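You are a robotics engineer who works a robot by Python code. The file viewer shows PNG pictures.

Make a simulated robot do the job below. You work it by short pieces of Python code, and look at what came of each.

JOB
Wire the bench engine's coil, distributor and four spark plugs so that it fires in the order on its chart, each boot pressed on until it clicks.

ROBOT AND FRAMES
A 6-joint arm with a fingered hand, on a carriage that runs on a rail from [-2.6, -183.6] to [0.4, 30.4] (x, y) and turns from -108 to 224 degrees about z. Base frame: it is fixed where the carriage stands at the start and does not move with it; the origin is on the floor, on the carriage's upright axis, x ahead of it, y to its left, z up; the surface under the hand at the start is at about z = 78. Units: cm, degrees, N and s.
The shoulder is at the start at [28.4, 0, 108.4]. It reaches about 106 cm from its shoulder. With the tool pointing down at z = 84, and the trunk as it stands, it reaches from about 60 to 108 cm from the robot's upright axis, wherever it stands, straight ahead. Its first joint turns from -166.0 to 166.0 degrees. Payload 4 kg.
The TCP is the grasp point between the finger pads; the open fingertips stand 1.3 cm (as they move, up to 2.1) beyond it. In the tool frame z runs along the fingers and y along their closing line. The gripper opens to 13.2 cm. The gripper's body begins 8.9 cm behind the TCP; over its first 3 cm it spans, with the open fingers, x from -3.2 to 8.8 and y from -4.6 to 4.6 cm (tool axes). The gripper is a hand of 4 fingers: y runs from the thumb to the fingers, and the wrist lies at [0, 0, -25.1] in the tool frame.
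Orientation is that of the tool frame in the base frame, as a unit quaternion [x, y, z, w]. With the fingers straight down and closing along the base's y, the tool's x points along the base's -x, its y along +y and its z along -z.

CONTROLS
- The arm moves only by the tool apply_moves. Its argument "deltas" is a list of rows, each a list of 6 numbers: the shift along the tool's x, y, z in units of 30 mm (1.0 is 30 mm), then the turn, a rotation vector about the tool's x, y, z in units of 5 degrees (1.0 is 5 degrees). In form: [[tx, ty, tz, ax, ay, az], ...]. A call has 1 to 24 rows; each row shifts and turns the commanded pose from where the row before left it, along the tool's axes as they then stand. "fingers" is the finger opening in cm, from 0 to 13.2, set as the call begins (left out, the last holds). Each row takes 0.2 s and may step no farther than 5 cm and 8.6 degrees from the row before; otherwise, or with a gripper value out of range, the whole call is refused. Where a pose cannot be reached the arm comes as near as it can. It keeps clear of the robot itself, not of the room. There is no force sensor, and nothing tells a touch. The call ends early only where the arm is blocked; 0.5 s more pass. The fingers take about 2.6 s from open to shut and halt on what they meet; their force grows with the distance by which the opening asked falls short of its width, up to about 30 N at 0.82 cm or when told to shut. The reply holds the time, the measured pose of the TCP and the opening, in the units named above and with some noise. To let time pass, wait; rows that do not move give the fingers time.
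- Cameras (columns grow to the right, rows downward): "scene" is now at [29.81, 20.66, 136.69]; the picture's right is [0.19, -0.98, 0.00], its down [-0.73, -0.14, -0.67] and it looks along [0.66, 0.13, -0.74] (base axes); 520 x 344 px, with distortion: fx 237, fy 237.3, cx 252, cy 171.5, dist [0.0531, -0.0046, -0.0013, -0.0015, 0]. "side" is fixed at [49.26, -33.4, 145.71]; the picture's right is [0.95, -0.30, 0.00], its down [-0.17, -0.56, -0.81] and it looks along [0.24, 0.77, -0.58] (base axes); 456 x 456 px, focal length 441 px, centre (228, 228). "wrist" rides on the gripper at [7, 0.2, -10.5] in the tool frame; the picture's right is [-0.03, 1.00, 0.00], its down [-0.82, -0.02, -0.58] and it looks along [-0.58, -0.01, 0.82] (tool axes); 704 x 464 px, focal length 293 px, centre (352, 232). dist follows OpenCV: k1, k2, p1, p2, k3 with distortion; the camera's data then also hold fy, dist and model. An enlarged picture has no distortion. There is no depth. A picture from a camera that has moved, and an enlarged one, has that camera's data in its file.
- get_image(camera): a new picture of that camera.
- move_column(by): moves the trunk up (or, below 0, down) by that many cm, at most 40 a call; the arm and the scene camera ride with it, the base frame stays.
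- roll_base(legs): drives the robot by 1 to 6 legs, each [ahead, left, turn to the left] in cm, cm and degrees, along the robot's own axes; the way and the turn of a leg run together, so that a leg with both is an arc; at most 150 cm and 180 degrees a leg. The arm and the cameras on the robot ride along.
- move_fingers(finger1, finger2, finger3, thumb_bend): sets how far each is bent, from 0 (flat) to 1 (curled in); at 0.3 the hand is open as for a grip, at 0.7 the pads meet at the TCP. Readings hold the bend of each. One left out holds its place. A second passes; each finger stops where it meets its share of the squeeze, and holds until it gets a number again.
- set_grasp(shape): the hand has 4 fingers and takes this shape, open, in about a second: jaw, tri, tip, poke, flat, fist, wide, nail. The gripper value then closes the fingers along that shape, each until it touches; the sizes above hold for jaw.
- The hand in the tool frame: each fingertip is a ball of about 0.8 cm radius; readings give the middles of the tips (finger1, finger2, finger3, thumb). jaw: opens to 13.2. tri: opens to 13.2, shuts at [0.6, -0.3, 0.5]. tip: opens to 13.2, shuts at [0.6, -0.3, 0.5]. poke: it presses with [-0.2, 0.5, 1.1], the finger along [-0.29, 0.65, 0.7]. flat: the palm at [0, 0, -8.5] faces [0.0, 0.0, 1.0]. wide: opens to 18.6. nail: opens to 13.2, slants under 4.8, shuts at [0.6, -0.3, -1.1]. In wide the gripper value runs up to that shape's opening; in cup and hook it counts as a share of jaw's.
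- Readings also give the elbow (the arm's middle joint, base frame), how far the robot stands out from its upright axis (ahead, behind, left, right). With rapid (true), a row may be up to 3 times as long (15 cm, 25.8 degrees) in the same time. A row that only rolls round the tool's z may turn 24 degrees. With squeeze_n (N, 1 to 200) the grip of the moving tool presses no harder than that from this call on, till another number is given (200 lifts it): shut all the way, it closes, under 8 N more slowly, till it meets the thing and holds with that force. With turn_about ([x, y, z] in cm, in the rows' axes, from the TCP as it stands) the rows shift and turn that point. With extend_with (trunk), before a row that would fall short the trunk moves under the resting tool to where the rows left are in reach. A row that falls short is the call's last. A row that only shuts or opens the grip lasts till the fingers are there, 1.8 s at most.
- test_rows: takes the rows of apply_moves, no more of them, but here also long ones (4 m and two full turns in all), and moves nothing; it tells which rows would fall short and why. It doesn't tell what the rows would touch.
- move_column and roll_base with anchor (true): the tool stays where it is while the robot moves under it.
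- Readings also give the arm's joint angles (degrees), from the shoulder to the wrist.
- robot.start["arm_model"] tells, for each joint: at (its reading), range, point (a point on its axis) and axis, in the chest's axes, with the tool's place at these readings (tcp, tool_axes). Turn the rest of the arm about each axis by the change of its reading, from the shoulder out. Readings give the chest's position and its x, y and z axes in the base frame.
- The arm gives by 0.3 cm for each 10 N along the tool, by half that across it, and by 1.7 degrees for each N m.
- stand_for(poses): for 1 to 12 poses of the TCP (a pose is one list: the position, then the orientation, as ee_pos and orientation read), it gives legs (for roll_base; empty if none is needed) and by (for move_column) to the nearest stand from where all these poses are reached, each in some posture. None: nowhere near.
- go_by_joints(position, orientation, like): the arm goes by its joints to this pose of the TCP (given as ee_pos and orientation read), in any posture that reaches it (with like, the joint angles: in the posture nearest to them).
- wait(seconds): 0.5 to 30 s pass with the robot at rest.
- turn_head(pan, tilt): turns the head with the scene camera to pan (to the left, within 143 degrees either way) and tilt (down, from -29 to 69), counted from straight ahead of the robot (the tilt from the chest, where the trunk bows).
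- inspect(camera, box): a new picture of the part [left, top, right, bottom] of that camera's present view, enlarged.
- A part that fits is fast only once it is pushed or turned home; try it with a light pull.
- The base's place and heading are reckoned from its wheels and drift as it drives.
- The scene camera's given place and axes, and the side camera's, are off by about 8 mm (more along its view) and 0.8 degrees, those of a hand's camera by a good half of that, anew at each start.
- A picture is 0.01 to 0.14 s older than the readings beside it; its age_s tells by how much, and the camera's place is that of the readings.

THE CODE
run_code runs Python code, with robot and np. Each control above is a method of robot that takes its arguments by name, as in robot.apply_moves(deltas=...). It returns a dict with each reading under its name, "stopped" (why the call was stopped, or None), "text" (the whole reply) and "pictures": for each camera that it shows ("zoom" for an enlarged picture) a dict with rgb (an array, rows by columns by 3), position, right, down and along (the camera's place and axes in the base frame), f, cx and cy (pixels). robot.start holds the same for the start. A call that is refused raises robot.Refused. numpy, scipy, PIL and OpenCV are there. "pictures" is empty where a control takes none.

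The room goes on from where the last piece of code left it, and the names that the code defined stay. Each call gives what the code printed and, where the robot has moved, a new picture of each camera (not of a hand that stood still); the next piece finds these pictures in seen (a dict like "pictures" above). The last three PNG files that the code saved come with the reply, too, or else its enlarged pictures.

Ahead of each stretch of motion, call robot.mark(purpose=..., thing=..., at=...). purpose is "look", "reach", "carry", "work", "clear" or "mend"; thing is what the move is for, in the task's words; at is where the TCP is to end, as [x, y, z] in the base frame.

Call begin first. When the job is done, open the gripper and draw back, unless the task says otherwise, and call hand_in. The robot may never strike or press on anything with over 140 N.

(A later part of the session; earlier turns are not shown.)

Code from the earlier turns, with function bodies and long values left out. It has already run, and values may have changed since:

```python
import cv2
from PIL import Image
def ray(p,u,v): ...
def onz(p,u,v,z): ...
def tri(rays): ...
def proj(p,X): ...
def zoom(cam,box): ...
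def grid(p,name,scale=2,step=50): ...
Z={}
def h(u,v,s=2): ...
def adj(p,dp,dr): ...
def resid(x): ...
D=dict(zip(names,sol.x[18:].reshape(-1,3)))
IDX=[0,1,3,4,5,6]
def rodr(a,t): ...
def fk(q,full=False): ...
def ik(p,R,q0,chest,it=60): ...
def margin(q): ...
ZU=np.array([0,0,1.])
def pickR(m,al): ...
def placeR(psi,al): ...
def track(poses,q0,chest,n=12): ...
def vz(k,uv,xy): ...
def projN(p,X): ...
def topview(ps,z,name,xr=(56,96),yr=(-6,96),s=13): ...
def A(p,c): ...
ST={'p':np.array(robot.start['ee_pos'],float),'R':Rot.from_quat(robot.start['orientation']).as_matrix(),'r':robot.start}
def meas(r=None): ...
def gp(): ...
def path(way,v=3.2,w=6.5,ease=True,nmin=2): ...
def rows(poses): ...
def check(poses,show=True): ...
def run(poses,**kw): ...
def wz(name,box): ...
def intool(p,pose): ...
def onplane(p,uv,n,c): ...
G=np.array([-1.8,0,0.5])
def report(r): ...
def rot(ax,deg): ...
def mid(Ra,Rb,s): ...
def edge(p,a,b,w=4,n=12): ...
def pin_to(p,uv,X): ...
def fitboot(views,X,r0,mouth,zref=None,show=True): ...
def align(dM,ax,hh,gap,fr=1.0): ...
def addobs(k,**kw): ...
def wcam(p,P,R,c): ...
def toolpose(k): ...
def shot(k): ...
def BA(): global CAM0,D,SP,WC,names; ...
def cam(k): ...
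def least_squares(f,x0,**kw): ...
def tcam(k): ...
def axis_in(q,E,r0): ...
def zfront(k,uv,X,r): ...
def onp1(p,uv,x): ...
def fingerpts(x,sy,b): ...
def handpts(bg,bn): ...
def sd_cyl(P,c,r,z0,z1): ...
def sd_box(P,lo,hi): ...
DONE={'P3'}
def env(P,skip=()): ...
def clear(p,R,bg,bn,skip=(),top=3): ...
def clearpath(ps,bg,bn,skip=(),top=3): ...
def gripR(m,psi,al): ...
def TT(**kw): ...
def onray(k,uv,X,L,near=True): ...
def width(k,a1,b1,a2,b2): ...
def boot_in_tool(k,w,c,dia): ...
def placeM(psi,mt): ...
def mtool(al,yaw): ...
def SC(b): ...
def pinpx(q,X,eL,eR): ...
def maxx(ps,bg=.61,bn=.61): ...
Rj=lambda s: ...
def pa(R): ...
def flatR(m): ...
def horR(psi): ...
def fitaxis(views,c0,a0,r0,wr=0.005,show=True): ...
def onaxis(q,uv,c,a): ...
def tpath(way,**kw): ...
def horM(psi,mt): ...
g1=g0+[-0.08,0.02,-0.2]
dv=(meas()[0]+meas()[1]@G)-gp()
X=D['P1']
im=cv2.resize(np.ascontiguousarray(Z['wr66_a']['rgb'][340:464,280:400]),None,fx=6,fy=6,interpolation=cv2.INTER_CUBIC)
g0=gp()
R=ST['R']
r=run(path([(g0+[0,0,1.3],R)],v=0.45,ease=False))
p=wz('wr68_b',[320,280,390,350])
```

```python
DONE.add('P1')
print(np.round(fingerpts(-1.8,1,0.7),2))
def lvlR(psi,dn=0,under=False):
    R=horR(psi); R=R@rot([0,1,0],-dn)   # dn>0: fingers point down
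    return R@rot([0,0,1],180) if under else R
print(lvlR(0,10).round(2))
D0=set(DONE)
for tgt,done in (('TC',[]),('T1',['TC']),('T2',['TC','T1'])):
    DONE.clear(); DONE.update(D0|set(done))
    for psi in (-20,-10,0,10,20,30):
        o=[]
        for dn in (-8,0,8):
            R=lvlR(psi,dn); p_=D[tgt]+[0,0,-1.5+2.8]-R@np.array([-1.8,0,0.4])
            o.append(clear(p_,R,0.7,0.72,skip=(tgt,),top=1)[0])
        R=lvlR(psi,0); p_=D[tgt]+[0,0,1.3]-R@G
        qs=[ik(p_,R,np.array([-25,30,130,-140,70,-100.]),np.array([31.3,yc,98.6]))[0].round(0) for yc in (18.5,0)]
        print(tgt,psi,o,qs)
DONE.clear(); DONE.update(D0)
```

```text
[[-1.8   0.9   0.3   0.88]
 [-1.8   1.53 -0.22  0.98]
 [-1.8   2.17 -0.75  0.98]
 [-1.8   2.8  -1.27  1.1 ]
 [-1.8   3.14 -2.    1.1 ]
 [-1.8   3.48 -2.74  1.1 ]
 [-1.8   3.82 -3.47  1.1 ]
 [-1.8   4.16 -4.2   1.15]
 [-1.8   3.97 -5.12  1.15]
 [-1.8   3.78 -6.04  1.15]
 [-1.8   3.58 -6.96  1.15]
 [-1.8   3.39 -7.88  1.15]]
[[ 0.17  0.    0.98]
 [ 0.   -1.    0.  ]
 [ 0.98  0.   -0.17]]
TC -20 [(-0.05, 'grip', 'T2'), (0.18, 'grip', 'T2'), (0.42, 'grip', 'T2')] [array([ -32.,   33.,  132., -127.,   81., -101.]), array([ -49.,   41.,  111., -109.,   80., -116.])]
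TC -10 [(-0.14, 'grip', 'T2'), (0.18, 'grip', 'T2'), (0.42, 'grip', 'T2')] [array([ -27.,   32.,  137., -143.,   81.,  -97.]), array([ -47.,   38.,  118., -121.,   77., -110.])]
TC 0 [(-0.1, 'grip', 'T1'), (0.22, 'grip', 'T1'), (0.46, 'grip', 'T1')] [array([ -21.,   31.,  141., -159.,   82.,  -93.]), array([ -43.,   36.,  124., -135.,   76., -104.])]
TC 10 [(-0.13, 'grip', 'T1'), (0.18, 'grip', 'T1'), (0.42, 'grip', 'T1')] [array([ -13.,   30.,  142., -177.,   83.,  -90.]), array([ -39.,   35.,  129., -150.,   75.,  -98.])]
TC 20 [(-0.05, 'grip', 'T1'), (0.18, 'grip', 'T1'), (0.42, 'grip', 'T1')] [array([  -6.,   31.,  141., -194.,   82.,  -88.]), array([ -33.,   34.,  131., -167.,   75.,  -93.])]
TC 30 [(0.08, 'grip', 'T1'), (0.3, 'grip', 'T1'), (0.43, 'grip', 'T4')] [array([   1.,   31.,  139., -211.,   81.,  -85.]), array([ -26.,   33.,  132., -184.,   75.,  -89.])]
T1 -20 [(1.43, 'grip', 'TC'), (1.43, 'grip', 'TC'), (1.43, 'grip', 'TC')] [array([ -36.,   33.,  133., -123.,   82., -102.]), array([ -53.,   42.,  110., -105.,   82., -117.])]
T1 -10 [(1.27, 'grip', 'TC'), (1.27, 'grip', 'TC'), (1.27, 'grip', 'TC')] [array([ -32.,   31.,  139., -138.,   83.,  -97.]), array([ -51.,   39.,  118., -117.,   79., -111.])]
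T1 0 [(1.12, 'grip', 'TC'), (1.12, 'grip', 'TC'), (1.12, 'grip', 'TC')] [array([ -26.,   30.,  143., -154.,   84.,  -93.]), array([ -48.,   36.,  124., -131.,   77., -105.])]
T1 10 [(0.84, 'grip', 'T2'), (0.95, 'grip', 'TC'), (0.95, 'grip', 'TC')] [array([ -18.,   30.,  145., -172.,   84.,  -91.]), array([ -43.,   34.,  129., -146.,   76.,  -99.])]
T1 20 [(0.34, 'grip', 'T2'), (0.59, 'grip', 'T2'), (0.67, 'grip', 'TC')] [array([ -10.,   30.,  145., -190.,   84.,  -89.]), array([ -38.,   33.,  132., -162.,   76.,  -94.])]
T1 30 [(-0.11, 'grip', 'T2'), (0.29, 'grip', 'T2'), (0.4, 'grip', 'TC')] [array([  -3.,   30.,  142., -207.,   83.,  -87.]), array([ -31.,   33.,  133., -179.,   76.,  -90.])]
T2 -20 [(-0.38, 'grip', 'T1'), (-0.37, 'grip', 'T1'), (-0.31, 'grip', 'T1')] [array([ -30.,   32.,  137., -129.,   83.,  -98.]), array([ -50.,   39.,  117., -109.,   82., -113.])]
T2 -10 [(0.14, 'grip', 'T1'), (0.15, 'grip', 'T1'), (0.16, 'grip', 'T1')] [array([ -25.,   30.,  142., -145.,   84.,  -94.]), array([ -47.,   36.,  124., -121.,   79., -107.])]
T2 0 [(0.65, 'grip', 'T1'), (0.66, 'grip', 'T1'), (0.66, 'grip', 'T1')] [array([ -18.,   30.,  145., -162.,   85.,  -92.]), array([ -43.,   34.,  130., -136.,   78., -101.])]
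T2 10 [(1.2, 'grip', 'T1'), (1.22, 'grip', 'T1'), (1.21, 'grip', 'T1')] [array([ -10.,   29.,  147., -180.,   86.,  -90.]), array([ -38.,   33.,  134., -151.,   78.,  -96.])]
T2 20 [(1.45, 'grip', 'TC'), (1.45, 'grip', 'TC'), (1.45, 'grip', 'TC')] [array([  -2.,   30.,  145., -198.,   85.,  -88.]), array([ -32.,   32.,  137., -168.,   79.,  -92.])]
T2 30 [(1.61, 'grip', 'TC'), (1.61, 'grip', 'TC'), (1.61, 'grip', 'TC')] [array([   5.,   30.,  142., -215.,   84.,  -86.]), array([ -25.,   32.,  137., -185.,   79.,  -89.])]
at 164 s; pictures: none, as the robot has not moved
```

```python
def load(g,R,mt,far):
    n=-(R@mt); u=np.array([far[0]-g[0],far[1]-g[1],0]); u/=np.linalg.norm(u); gam=np.arctan(max(g[2]-79,0)/12)
    c=np.cos(gam)*u-np.sin(gam)*ZU; x=np.cross(n,c); s=np.linalg.norm(x)
    return np.degrees(np.arctan2(s,n@c))*(x@R[:,1])/max(s,1e-6)
def simpath(g0,R0,way,**kw):
    sv=(ST['p'],ST['R']); ST['p'],ST['R']=np.array(g0)-R0@G,R0
    try: return path(way,**kw)
    finally: ST['p'],ST['R']=sv
def loads(ps,al,far): 
    mt=np.array([np.cos(np.radians(al)),0,np.sin(np.radians(al))]); return np.round([load(p_+R_@G,R_,mt,far) for p_,R_ in ps])
az=lambda a: np.array([np.cos(np.radians(a)),np.sin(np.radians(a)),0])
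Ra=pickR(az(87),45); Rb=placeR(10,44)
print('D',loads(simpath([77.2,58.2,85.2],Ra,[([77.0,58.5,93],mid(Ra,Rb,.45)),([81,57,97.8],mid(Ra,Rb,.85)),([87.4,55,98.0],Rb)],v=2.5),45,[79,20]))
Ra=pickR(az(100),42); Rb=placeR(5,42)
print('B',loads(simpath([73,66.7,78.9],Ra,[([73,66.4,82.4],Ra),([74.5,62,91.5],mid(Ra,Rb,.4)),([80,50.5,98],mid(Ra,Rb,.88)),([84.5,46.5,98.4],Rb),([87.2,46,98],Rb)],v=2.4,w=5.5),42,[72,26]))
Ra=pickR(az(90),42); Rb=placeR(30,42)
print('C',loads(simpath([76.2,76.8,78.9],Ra,[([76.2,76.3,82.9],mid(Ra,Rb,.06)),([77,73.5,92],mid(Ra,Rb,.45)),([80.5,72.5,98.8],mid(Ra,Rb,.85)),([85.9,72.7,98.9],Rb),([87.7,72.9,97.9],Rb)],v=2.8,w=6.9),42,[74,18]))
```

```text
D [ 30.  35.  41.  46.  51.  55.  59.  61.  64.  65.  66.  65.  64.  61.  56.  49.  38.  24.   4. -25. -49. -62.]
B [  4.  12.  21.  30.  37.  43.  48.  52.  56.  59.  61.  62.  63.  63.  62.  59.  55.  48.  38.  24.   5. -21. -56. -89. -96. -99.]
C [   5.   16.   25.   33.   38.   42.   45.   47.   49.   49.   49.   47.   45.   41.   36.   29.   18.    5.  -13.  -35.  -62.  -92. -102. -103.]
at 164 s; pictures: none, as the robot has not moved
```

```python
from scipy.optimize import minimize
N=TT(si68b=(546,575),sc57b=(581,339)); Mo=TT(si68b=(350,345),sc57b=(254,333)); print(np.linalg.norm(Mo-N))
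mK=Mo-N; mK[2]=0; mK/=np.linalg.norm(mK); print(np.degrees(np.arctan2(mK[1],mK[0])))
def evalpath(ps,al,far,q0,ch):
    q=np.array(q0,float); Q=[]
    for p_,R_ in ps:
        q,e=ik(p_,R_,q,ch,it=12); Q.append(np.r_[q,e,margin(q)])
    Q=np.array(Q); L=loads(ps,al,far)
    return L,Q
def via(Ra,m_,beta,theta,phi):
    ax=np.cross(ZU,m_)           # pitch axis: mouth goes down
    return rot(ZU,beta+1e-9)@rot(ax,theta+1e-9)@rot(m_,phi+1e-9)@Ra
gK=Mo-1.8*mK; gK[2]=78.95
for yc in (18.5,0):
  ch=np.array([31.3,yc,98.6])
  for al in (42,50,58):
    Ra=pickR(mK,al); Rb=placeR(-8,al); q0,_=ik(gK-Ra@G,Ra,np.array([-20,30,120,70,40,-20.]),ch)
    sg=np.sign((rot(mK,10)@Ra[:,2])[0]-Ra[0,2])
    way=[(gK+[-0.2,-0.3,2.2],via(Ra,mK,0,6,sg*22)),(gK+[0.3,-1.5,7.5],via(Ra,mK,0,30,sg*55)),(np.array([74.5,38,94.0]),via(Ra,mK,-5,62,sg*80)),(np.array([81,33.5,98.3]),mid(via(Ra,mK,-5,62,sg*80),Rb,.85)),(D['TC']+[0,0,3.4],Rb)]
    ps=simpath(gK,Ra,way,v=2.6,w=6); L,Q=evalpath(ps,al,[80,8],q0,ch)
    print(yc,al,q0.round(),'n',len(ps),'margin',Q[:,7].min().round(),'minJ5',np.abs(Q[:,4]).min().round(),'maxdq',np.abs(np.diff(Q[:,:6],axis=0)).max().round(),'end',Q[-1,:6].round()); print('   ',L)
```

```text
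[71.3  40.96 79.01] [0.05, 0.05]
[70.49 44.34 79.22] [0.02, 0.02]
3.4882216785410107
103.45828284368399
18.5 42 [-11.  32. 125.  65.  47. -58.] n 27 margin -156.0 minJ5 16.0 maxdq 27.0 end [ -22.   14.  127.  259.   22. -328.]
    [  1.   4.   8.  12.  16.  21.  26.  29.  33.  35.  36.  37.  38.  38.  37.  35.  31.  25.  23.  24.  22.  18.   9.  -4. -19. -31. -37.]
18.5 50 [ -8.  35. 125.  69.  55. -66.] n 27 margin -192.0 minJ5 4.0 maxdq 110.0 end [ -20.   13.  122.  295.   19. -364.]
    [  1.   4.   8.  12.  16.  21.  26.  29.  33.  35.  36.  37.  38.  38.  37.  35.  31.  25.  23.  24.  22.  18.   9.  -4. -19. -31. -37.]
18.5 58 [ -5.  39. 124.  72.  62. -71.] n 27 margin 2.0 minJ5 10.0 maxdq 45.0 end [-18.  14. 116. -35.  24. -35.]
    [  1.   4.   8.  12.  16.  21.  26.  29.  33.  35.  36.  37.  38.  38.  37.  35.  31.  25.  23.  24.  22.  18.   9.  -4. -19. -31. -37.]
0 42 [-32.  37. 113.  74.  41. -44.] n 27 margin -168.0 minJ5 16.0 maxdq 20.0 end [ -41.   24.  110.  284.   36. -340.]
    [  1.   4.   8.  12.  16.  21.  26.  29.  33.  35.  36.  37.  38.  38.  37.  35.  31.  25.  23.  24.  22.  18.   9.  -4. -19. -31. -37.]
0 50 [-29.  40. 114.  82.  48. -55.] n 27 margin -188.0 minJ5 9.0 maxdq 28.0 end [ -39.   24.  106.  304.   35. -360.]
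    [  1.   4.   8.  12.  16.  21.  26.  29.  33.  35.  36.  37.  38.  38.  37.  35.  31.  25.  23.  24.  22.  18.   9.  -4. -19. -31. -37.]
0 58 [-27.  42. 115.  88.  56. -63.] n 27 margin 15.0 minJ5 2.0 maxdq 84.0 end [-37.  24. 101. -38.  38. -18.]
    [  1.   4.   8.  12.  16.  21.  26.  29.  33.  35.  36.  37.  38.  38.  37.  35.  31.  25.  23.  24.  22.  18.   9.  -4. -19. -31. -37.]
at 164 s; pictures: none, as the robot has not moved
```

```python
for dz in (-10,-16,-22):
  ch=np.array([31.5,18.5,98.6+dz])
  print('A pick',ik(np.array([66,84.4,79.5]),flatR([0.05,1,0]),np.array([-55,55,60,0,55,-120.]),ch))
  for al in (42,50,56):
    Ra=pickR(mK,al); Rb=placeR(-8,al); q0,_=ik(gK-Ra@G,Ra,np.array([-20,30,120,70,40,-20.]),ch)
    sg=np.sign((rot(mK,10)@Ra[:,2])[0]-Ra[0,2])
    way=[(gK+[-0.2,-0.3,2.2],via(Ra,mK,0,6,sg*22)),(gK+[0.3,-1.5,7.5],via(Ra,mK,0,30,sg*55)),(np.array([74.5,38,94.0]),via(Ra,mK,-5,62,sg*80)),(np.array([81,33.5,98.3]),mid(via(Ra,mK,-5,62,sg*80),Rb,.85)),(D['TC']+[0,0,3.4],Rb)]
    ps=simpath(gK,Ra,way,v=2.6,w=6); L,Q=evalpath(ps,al,[80,8],q0,ch)
    print(dz,al,q0.round(),'n',len(ps),'margin',Q[:,7].min().round(),'minJ5',np.abs(Q[:,4]).min().round(),'maxdq',np.abs(np.diff(Q[:,:6],axis=0)).max().round(),'end',Q[-1,:6].round())
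```

```text
A pick (array([ -62.37,   54.72,   49.23,   -0.  ,   76.04, -114.77]), np.float64(0.00019062407887234927))
-10 42 [-11.  20. 123.  55.  54. -43.] n 27 margin -17.0 minJ5 0.0 maxdq 33.0 end [ -22.    5.  120.  117.  -24. -188.]
-10 50 [ -8.  23. 124.  62.  60. -51.] n 27 margin 4.0 minJ5 12.0 maxdq 26.0 end [-20.   6. 114. -38.  29. -33.]
-10 56 [ -6.  25. 124.  65.  65. -56.] n 27 margin 6.0 minJ5 21.0 maxdq 17.0 end [-19.   7. 109. -26.  35. -46.]
A pick (array([ -62.37,   53.77,   41.99,   -0.  ,   84.24, -114.77]), np.float64(1.2314717623627358e-05))
-16 42 [-11.  14. 120.  51.  60. -34.] n 27 margin 7.0 minJ5 12.0 maxdq 14.0 end [-22.   1. 114. -48.  30. -25.]
-16 50 [ -8.  17. 121.  58.  65. -42.] n 27 margin 10.0 minJ5 22.0 maxdq 14.0 end [-20.   3. 108. -30.  37. -43.]
-16 56 [ -6.  19. 122.  62.  69. -48.] n 27 margin 12.0 minJ5 30.0 maxdq 12.0 end [-19.   5. 103. -22.  43. -51.]
A pick (array([ -62.37,   55.82,   28.76,   -0.  ,   95.41, -114.77]), np.float64(2.140214272283255e-05))
-22 42 [-11.  10. 116.  47.  66. -27.] n 27 margin 14.0 minJ5 22.0 maxdq 9.0 end [-22.  -1. 107. -38.  36. -37.]
-22 50 [ -8.  12. 117.  54.  70. -34.] n 27 margin 16.0 minJ5 32.0 maxdq 10.0 end [-20.   2. 100. -25.  45. -49.]
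-22 56 [ -6.  13. 119.  59.  73. -40.] n 27 margin 18.0 minJ5 39.0 maxdq 9.0 end [-19.   4.  95. -19.  52. -55.]
at 164 s; pictures: none, as the robot has not moved
```

```python
def polyd(ps,poly,bg=.61,bn=.61):
    poly=np.array(poly,float); pts=np.vstack([np.linspace(a,b,12) for a,b in zip(poly[:-1],poly[1:])]); o=[]
    for p_,R_ in ps:
        best=(99,)
        for part,S in handpts(bg,bn).items():
            P=p_+S[:,:3]@R_.T; d=np.linalg.norm(P[:,None]-pts[None],axis=2)-S[:,3:4]-0.31
            if d.min()<best[0]: best=(round(float(d.min()),1),part)
        o.append(best)
    return o
Cpoly=[(87.6,73,95.4),(87.3,71.5,100),(86,67,101),(83.5,59,96),(80,48,89),(76.5,37,83.5),(73,25.5,80)]
al=50; Rk=pickR(mK,al); DZ=18
pre=gK+[-1.5,-1.0,7.0]; hi=pre+[0,0,DZ]
R0=ST['R']; g0=gp(); ch=np.array(ST['r']['chest position']); q=np.array(ST['r']['joint angles'])[IDX]
g1=g0+[-5.5,0.3,1.0]
q2,_=ik(g1-R0@G,R0,q,ch); q3,_=ik(hi-Rk@G,Rk,np.array([-8,10,121,58,65,-42.]),ch); print(q2.round(),q3.round())
Rj=lambda s: fk(q2+(q3-q2)*s)[1]
way=[(g1,R0),(np.array([76.5,70,96.5]),Rj(.15)),(np.array([72.5,62,100.]),Rj(.35)),(np.array([70.5,54,102.5]),Rj(.55)),(np.array([69.7,46.5,104.]),Rj(.78)),(hi,Rk)]
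ps=path(way,v=3.6,w=8.0); o=check(ps); print(o[::3,:6].round()); print(clearpath(ps,0.58,0.58,top=4)); print(polyd(ps,Cpoly)[::2])
```

```text
[ -66.   55.   93. -116.   86. -124.] [ -7.   7. 118.  53.  73. -32.]
n 37 end q [ -7.   7. 118.  53.  73. -32.] err 0.0 max dq 8.3 margin 1.0 min|J5| 73.0
[[ -62.   57.   89. -119.   83. -125.]
 [ -69.   54.   88. -104.   88. -125.]
 [ -70.   52.   79.  -83.   94. -124.]
 [ -69.   52.   70.  -67.  103. -118.]
 [ -66.   49.   66.  -52.  109. -107.]
 [ -60.   46.   64.  -37.  113.  -93.]
 [ -54.   41.   66.  -23.  113.  -78.]
 [ -46.   35.   71.   -9.  109.  -63.]
 [ -38.   29.   78.    4.  103.  -51.]
 [ -30.   22.   88.   16.   94.  -41.]
 [ -21.   17.   98.   29.   86.  -36.]
 [ -12.   11.  109.   43.   78.  -33.]
 [  -7.    7.  118.   53.   73.  -32.]]
[((1.04, 0), ('grip', 'P1')), ((1.2, 0), ('free', 'P1')), ((1.87, 0), ('free', 'P1c')), ((2.88, 0), ('grip', 'P1c'))]
[(1.3, 'free'), (5.8, 'free'), (7.4, 'grip'), (8.1, 'free'), (8.7, 'free'), (8.6, 'grip'), (9.0, 'grip'), (9.7, 'grip'), (11.0, 'grip'), (12.4, 'grip'), (13.7, 'grip'), (14.3, 'grip'), (14.3, 'grip'), (14.6, 'grip'), (15.0, 'grip'), (15.5, 'grip'), (16.2, 'grip'), (16.7, 'grip'), (16.9, 'grip')]
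at 164 s; pictures: none, as the robot has not moved
```

```python
Rj=lambda s: fk(q2+(q3-q2)*s+np.array([0,0,0,0,-22*np.sin(np.pi*s),0]))[1]
way=[(g1,R0),(np.array([76.5,70,95.]),Rj(.15)),(np.array([72.5,62,96.5]),Rj(.35)),(np.array([70.5,54,99.]),Rj(.55)),(np.array([69.7,46.5,102.]),Rj(.78)),(hi,Rk)]
ps=path(way,v=3.6,w=8.0); o=check(ps); print(clearpath(ps,0.58,0.58,top=4)); print(polyd(ps,Cpoly)[::3])
if o[:,8].min()>10:
    robot.mark(purpose='clear',thing='long boot of lead 1',at=list(g1-R0@G))
    r=robot.move_fingers(finger1=0.59,finger2=0.59,finger3=0.59,thumb_bend=0.59); report(r)
    robot.mark(purpose='reach',thing='near boot of the black coil lead',at=list(pre-Rk@G))
    r=run(ps,fingers=2.6)
    p=wz('wr69_a',[0,0,704,464]); grid(p,'a.png')
    Z['si69']=zoom('side',[180,100,420,340]); grid(Z['si69'],'b.png')
```

```text
n 39 end q [ -7.   7. 118.  53.  73. -32.] err 0.0 max dq 8.2 margin 28.0 min|J5| 73.0
[((1.04, 0), ('grip', 'P1')), ((1.2, 0), ('free', 'P1')), ((1.87, 0), ('free', 'P1c')), ((2.86, 0), ('grip', 'P1c'))]
[(1.3, 'free'), (6.9, 'grip'), (7.9, 'free'), (8.1, 'free'), (8.6, 'grip'), (8.6, 'grip'), (9.7, 'grip'), (11.2, 'grip'), (12.8, 'grip'), (13.4, 'grip'), (14.2, 'grip'), (15.3, 'grip'), (16.5, 'grip')]
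t 165.4 stopped None grip pt [87.65 73.42 91.97] dev [0.1  0.23 0.13] rot dev [-0.12 -0.33  0.  ] w 3.73 bend [0.59, 0.59, 0.59, 0.59] q [-60.3, 57.9, 0.0, 87.1, -120.3, 82.4, -125.7] chest [31.53, 18.52, 98.62]
t 174.1 stopped None grip pt [ 69.56  41.78 104.05] dev [0.15 0.17 0.11] rot dev [ 0.47 -0.06 -0.34] w 2.55 bend [0.62, 0.62, 0.62, 0.62] q [-6.5, 7.5, 0.0, 117.6, 53.4, 72.6, -31.6] chest [31.53, 18.52, 98.62]
at 174 s; pictures: scene, wrist, side, a.png, b.png
```

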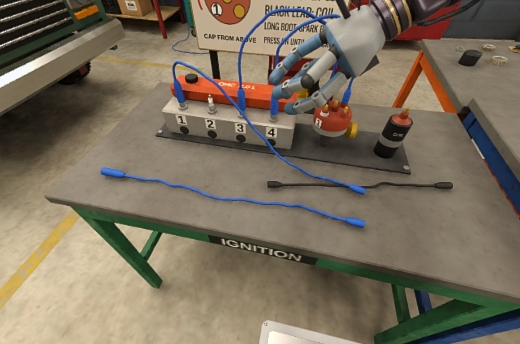

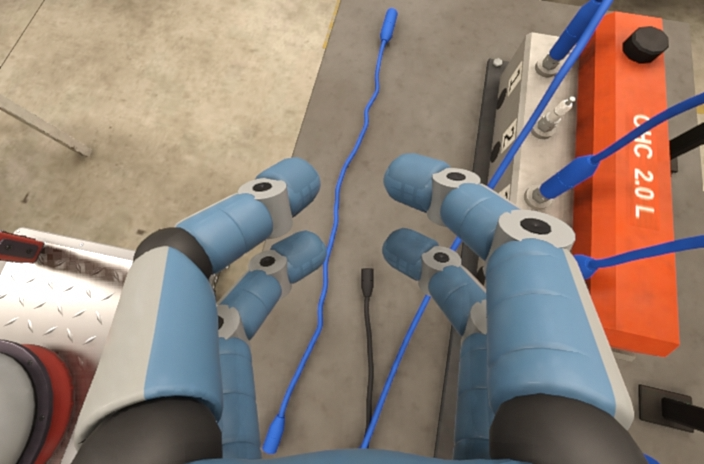

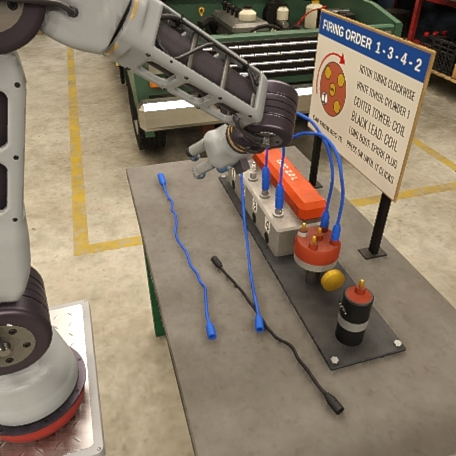

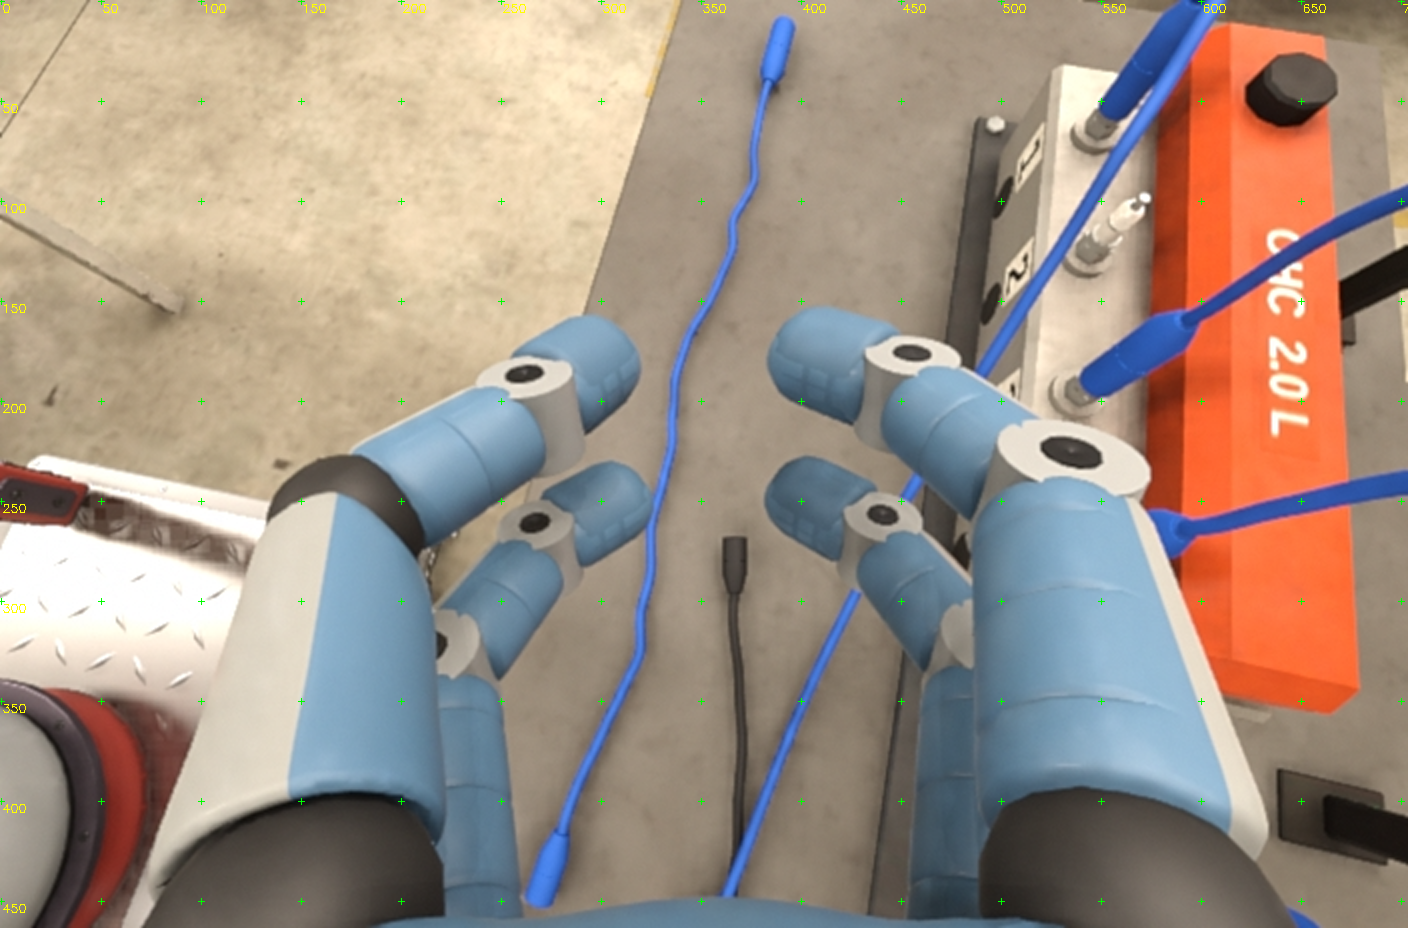

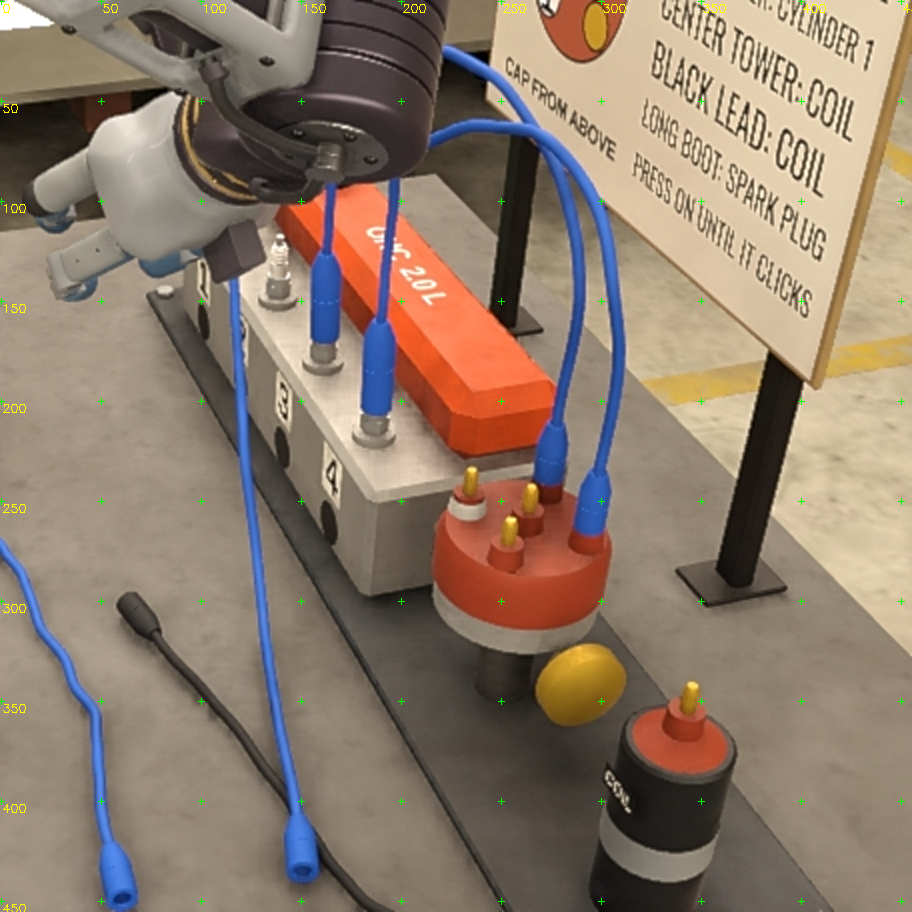

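```python
Z['sc70']=zoom('scene',[160,50,390,210]); grid(Z['sc70'],'a.png')
Z['sc70b']=zoom('scene',[320,165,380,205]); grid(Z['sc70b'],'b.png')
Z['sc70c']=zoom('scene',[255,170,300,200]); grid(Z['sc70c'],'c.png')
Z['si70']=zoom('side',[240,300,280,340])
def bluemask(p):
    im=p['rgb'].astype(float); return (im[...,2]>im[...,0]*1.6+10)&(im[...,2]>im[...,1]*1.15)
q=cam('sc70')
for n in ('P1','P2','T1','T2','TC','CO'):
    uv,_=projN(q,D[n][None]); print(n,((uv[0]+.5)*2-.5).round())
```

```text
P1 [106. 178.]
P2 [238. 194.]
T1 [749. 236.]
T2 [836. 246.]
TC [792. 219.]
CO [1095.  252.]
at 174 s; pictures: a.png, b.png, c.png
```

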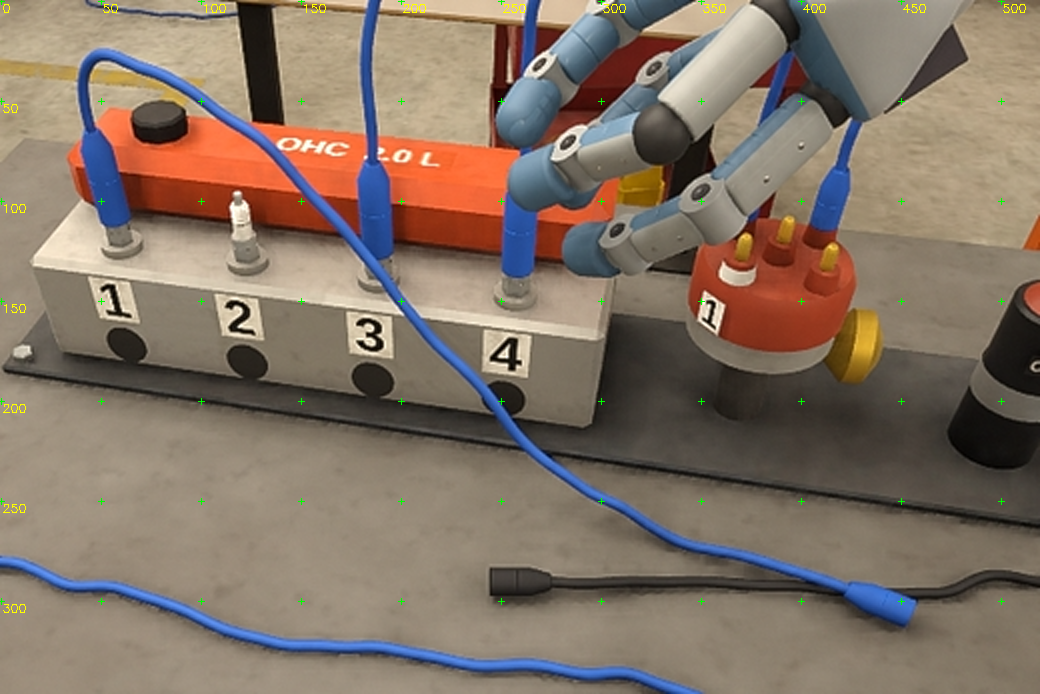

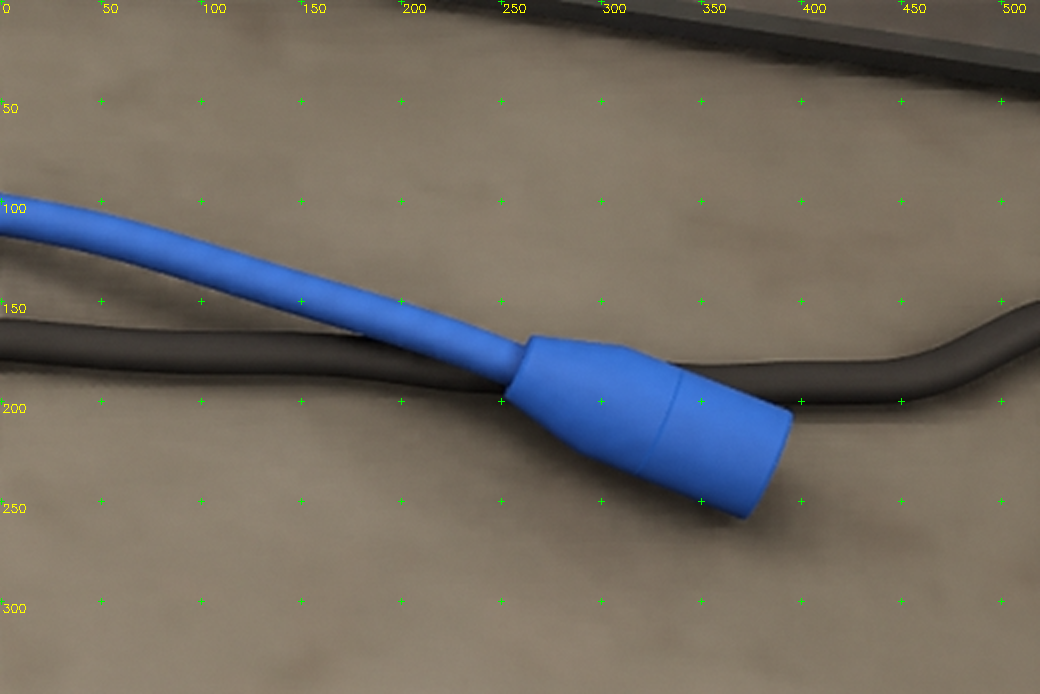

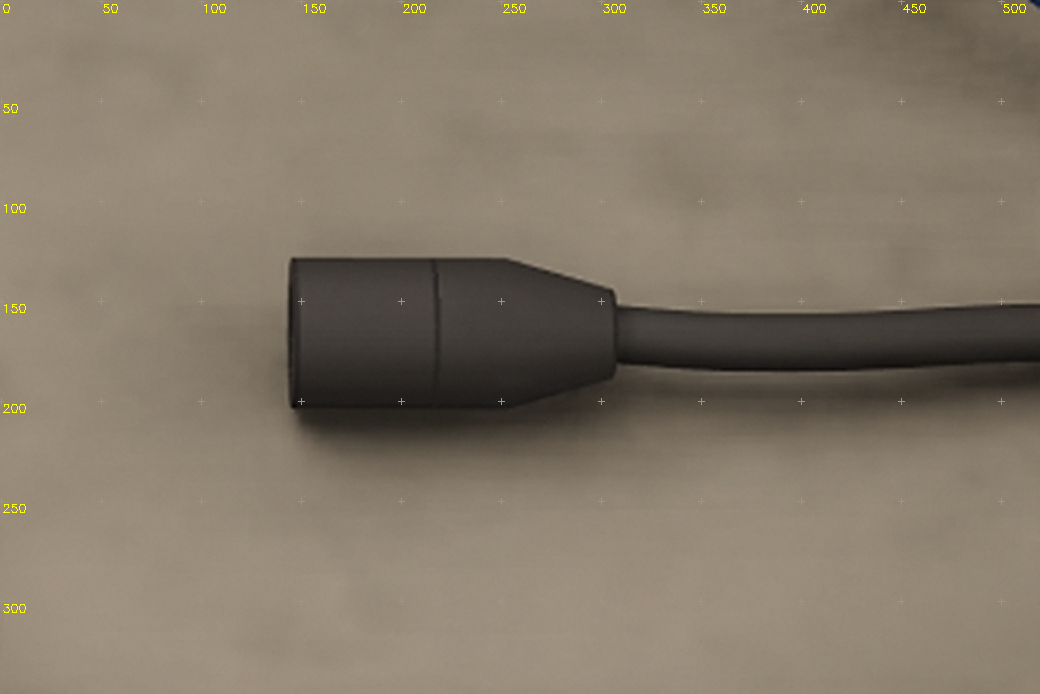

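```python
def curve3d(ka,ptsA,kb,ptsB,show=True):
    qa,qb=cam(ka),cam(kb); B=np.vstack([np.linspace(a,b,40) for a,b in zip(ptsB[:-1],ptsB[1:])]); RB=[ray(qb,*h(*b)) for b in B]; o=[]
    for a in ptsA:
        ra=ray(qa,*h(*a)); ds=[abs((ra[0]-rb[0])@np.cross(ra[1],rb[1]))/np.linalg.norm(np.cross(ra[1],rb[1])) for rb in RB]
        i=int(np.argmin(ds)); X,_=tri([ra,RB[i]]); o.append(X)
        if show: print(X.round(1),round(ds[i],2))
    return np.array(o)
Cc=curve3d('sc70',[(350,240),(390,292),(440,350),(490,400),(540,457),(600,497),(680,542),(760,558),(848,590)],'si69',[(235,285),(238,360),(243,440),(250,510),(258,590),(268,670),(282,740),(298,812)])
print('K1 now',TT(sc70c=(615,334),si68b=(546,575)),TT(sc70c=(292,333),si68b=(350,345)))
Cpoly=[(87.6,73,95.4),(87.3,71.5,100),(86,67,101)]+[tuple(c) for c in Cc]
for al in (42,50,56):
    Ra=pickR(mK,al); print(al,polyd([(gK+d_-Ra@G,Ra) for d_ in ([-1.5,-1,7],[-1,-.5,4.5],[-.4,-.2,2],[0,0,0])],Cpoly,.62,.62))
```

```text
[81.  55.  94.1] 0.02
[80.4 52.6 91.3] 0.05
[79.6 49.6 88.3] 0.04
[78.9 46.4 85.5] 0.04
[78.4 43.1 82. ] 0.04
[77.4 39.1 80.3] 0.01
[76.4 33.9 78.5] 0.01
[75.2 29.4 79.5] 0.01
[74.1 24.4 79.3] 0.32
[71.4  41.17 78.88] [0.01, 0.01]
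[70.6  44.68 78.96] [0.01, 0.01]
K1 now [71.4  41.17 78.88] [70.6  44.68 78.96]
42 [(5.9, 'grip'), (4.1, 'grip'), (2.2, 'grip'), (0.8, 'grip')]
50 [(5.9, 'grip'), (3.9, 'grip'), (2.0, 'grip'), (0.5, 'grip')]
56 [(5.8, 'grip'), (3.8, 'grip'), (1.8, 'grip'), (0.2, 'grip')]
at 174 s; pictures: none, as the robot has not moved
```

```python
robot.mark(purpose='reach',thing='near boot of the black coil lead',at=list(pre-Rk@G))
c0=np.array(ST['r']['chest position'])
r=robot.move_column(by=-18.0); print(r['text'])
ST['p']=ST['p']+np.array(r['chest position'])-c0; report(r)
p=wz('wr71_a',[240,150,470,380]); grid(p,'a.png')
```

```text
t: 176.8
ee_pos: [69.27, 42.7, 87.81]
orientation: [0.561, 0.711, 0.264, -0.332]
width: 2.55
shape: jaw
bend: [0.62, 0.62, 0.62, 0.62]
fingertips: [[1.88, 2.13, 0.46], [-1.81, 2.03, 0.44], [-1.77, -2.1, 0.49], [1.81, -2.05, 0.47]]
joint angles: [-6.6, 7.5, 0.0, 117.7, 53.4, 72.4, -31.7]
elbow: [40.86, 19.76, 122.29]
trunk travel left (down, up): [-12.0, 50.8]
robot x, y, heading: [0.39, 18.1, 0.5]
stands out: [79.2, 30.0, 35.5, 225.1]
chest position: [31.41, 18.41, 80.63]
chest axes: [[1.0, 0.0083, 0.0], [-0.0083, 1.0, 0.0], [0.0, 0.0, 1.0]]
head pan, tilt: [11.2, 47.8]
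t 176.8 stopped None grip pt [69.45 41.95 86.11] dev [0.16 0.46 0.15] rot dev [ 0.23 -0.12 -0.08] w 2.55 bend [0.62, 0.62, 0.62, 0.62] q [-6.6, 7.5, 0.0, 117.7, 53.4, 72.4, -31.7] chest [31.41, 18.41, 80.63]
at 177 s; pictures: scene, wrist, side, a.png
```

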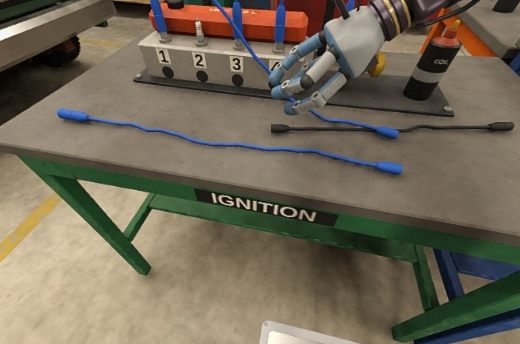

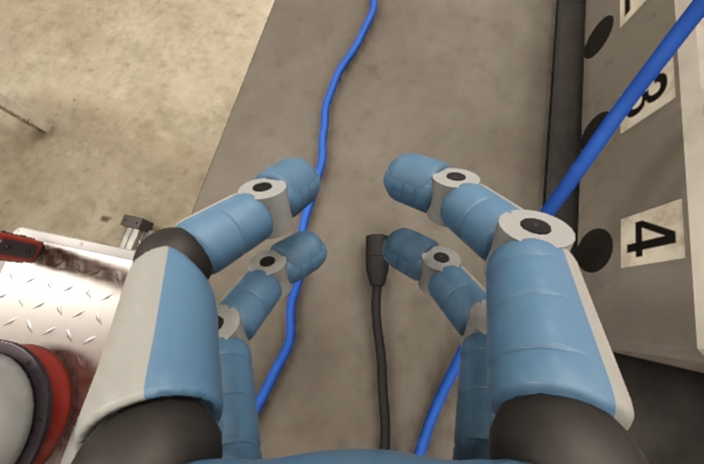

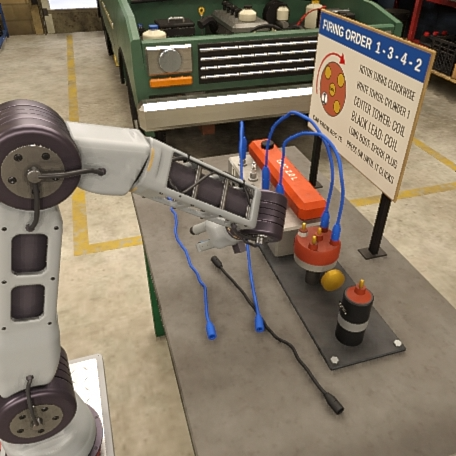

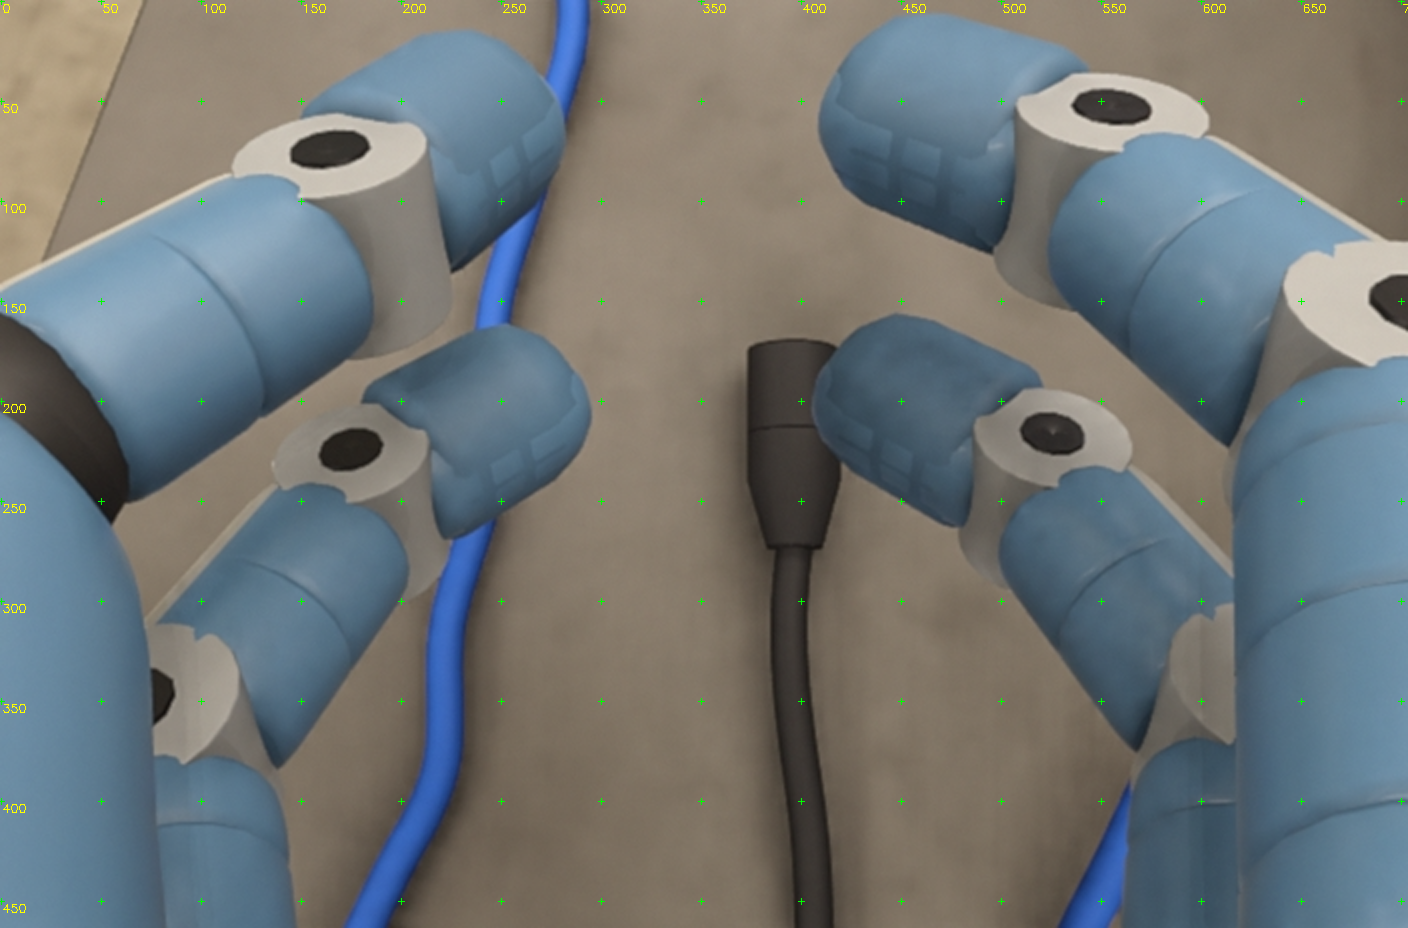

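```python
ST['p']=ST['p']+[0.12,0.11,0]
q=cam('wr71_a'); Nw=onz(q,*h(794,546),78.8); Mw=onz(q,*h(793,351),78.9); print(Nw.round(2),Mw.round(2),np.linalg.norm(Mw-Nw))
Nn=TT(wr71_a=(794,546),si68b=(546,575),sc57b=(581,339)); Mn=TT(wr71_a=(793,351),si68b=(350,345),sc57b=(254,333))
mK=Mw-Nw; mK[2]=0; mK/=np.linalg.norm(mK); print(np.degrees(np.arctan2(mK[1],mK[0])))
al=50; Rk=pickR(mK,al)
gK=Mw-1.75*mK+0.1*mK; gK[2]=78.8
ch=np.array(ST['r']['chest position']); q0,_=ik(gK-Rk@G,Rk,np.array(ST['r']['joint angles'])[IDX],ch)
Rb=placeR(-8,al); sg=np.sign((rot(mK,10)@Rk[:,2])[0]-Rk[0,2])
def wayK(gK):
    Rv=via(Rk,mK,-5,62,sg*80)
    return [(gK+[-0.3,-0.3,2.3],via(Rk,mK,0,6,sg*20)),(gK+[-0.3,-1.5,7.5],via(Rk,mK,0,30,sg*55)),(np.array([74.0,37.5,94.0]),Rv),(np.array([81,33.5,98.6]),mid(Rv,Rb,.85)),(D['TC']+[-2.5,0.5,5.0],Rb),(D['TC']+[0,0,3.9],Rb)]
ps=simpath(gK,Rk,wayK(gK),v=2.6,w=6); L,Q=evalpath(ps,al,[80,8],q0,ch)
print('n',len(ps),'margin',Q[:,7].min().round(),'minJ5',np.abs(Q[:,4]).min().round(),'maxdq',np.abs(np.diff(Q[:,:6],axis=0)).max().round(),'end',Q[-1,:6].round()); print(L)
print(clearpath(ps,.68,.62,top=5)); print(polyd(ps[:10],Cpoly,.68,.62))
```

```text
[71.26 41.24 78.8 ] [70.57 44.68 78.9 ] 3.5070354213152557
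[71.33 41.11 78.91] [0.14, 0.05, 0.13]
[70.57 44.52 79.08] [0.11, 0.02, 0.12]
101.40982695716059
n 27 margin 11.0 minJ5 24.0 maxdq 11.0 end [-20.   2. 105. -28.  40. -45.]
[  1.   4.   9.  14.  19.  24.  28.  32.  35.  37.  38.  39.  41.  41.  40.  38.  34.  29.  27.  27.  24.  18.   8.  -6. -23. -32. -37.]
[((0.19, 0), ('grip', 'table')), ((0.69, 26), ('free', 'T1')), ((0.77, 26), ('free', 'T2')), ((1.39, 26), ('grip', 'T3c')), ((1.73, 26), ('grip', 'T4c'))]
[(1.0, 'grip'), (1.8, 'grip'), (2.7, 'grip'), (3.5, 'grip'), (4.1, 'grip'), (4.6, 'grip'), (5.2, 'grip'), (5.8, 'grip'), (6.3, 'grip'), (6.7, 'grip')]
at 177 s; pictures: none, as the robot has not moved
```

```python
gc=gK-np.array([0.0,0.28,0.12])
robot.mark(purpose='reach',thing='near boot of the black coil lead',at=list(gc-Rk@G))
ps=path([(gc+[-0.15,-0.1,2.6],Rk),(gc,Rk)],v=1.8); check(ps)
r=run(ps)
r=robot.move_fingers(finger2=0.85,finger3=0.85); report(r); print(r['fingertips'])
p=wz('wr72_a',[260,160,450,340]); grid(p,'a.png')
Z['sc72']=zoom('scene',[250,95,320,145]); grid(Z['sc72'],'b.png')
```

```text
n 7 end q [ -8.  14. 121.  58.  64. -39.] err 0.0 max dq 1.9 margin 26.0 min|J5| 64.0
t 178.5 stopped None grip pt [70.98 43.08 79.05] dev [0.08 0.28 0.38] rot dev [ 0.49 -0.18  0.21] w 2.62 bend [0.62, 0.62, 0.62, 0.62] q [-7.9, 14.6, 0.0, 121.0, 58.3, 64.8, -39.8] chest [31.39, 18.41, 80.65]
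t 179.7 stopped None grip pt [71.01 43.   78.8 ] dev [0.11 0.2  0.13] rot dev [ 0.5  -0.32  0.15] w 2.65 bend [0.62, 0.65, 0.68, 0.62] q [-7.8, 14.6, 0.0, 121.1, 58.3, 64.7, -39.9] chest [31.39, 18.4, 80.63]
[[1.88, 2.13, 0.46], [-1.79, 1.6, 0.44], [-1.8, -1.23, 0.46], [1.81, -2.05, 0.47]]
at 180 s; pictures: scene, wrist, side, a.png, b.png
```

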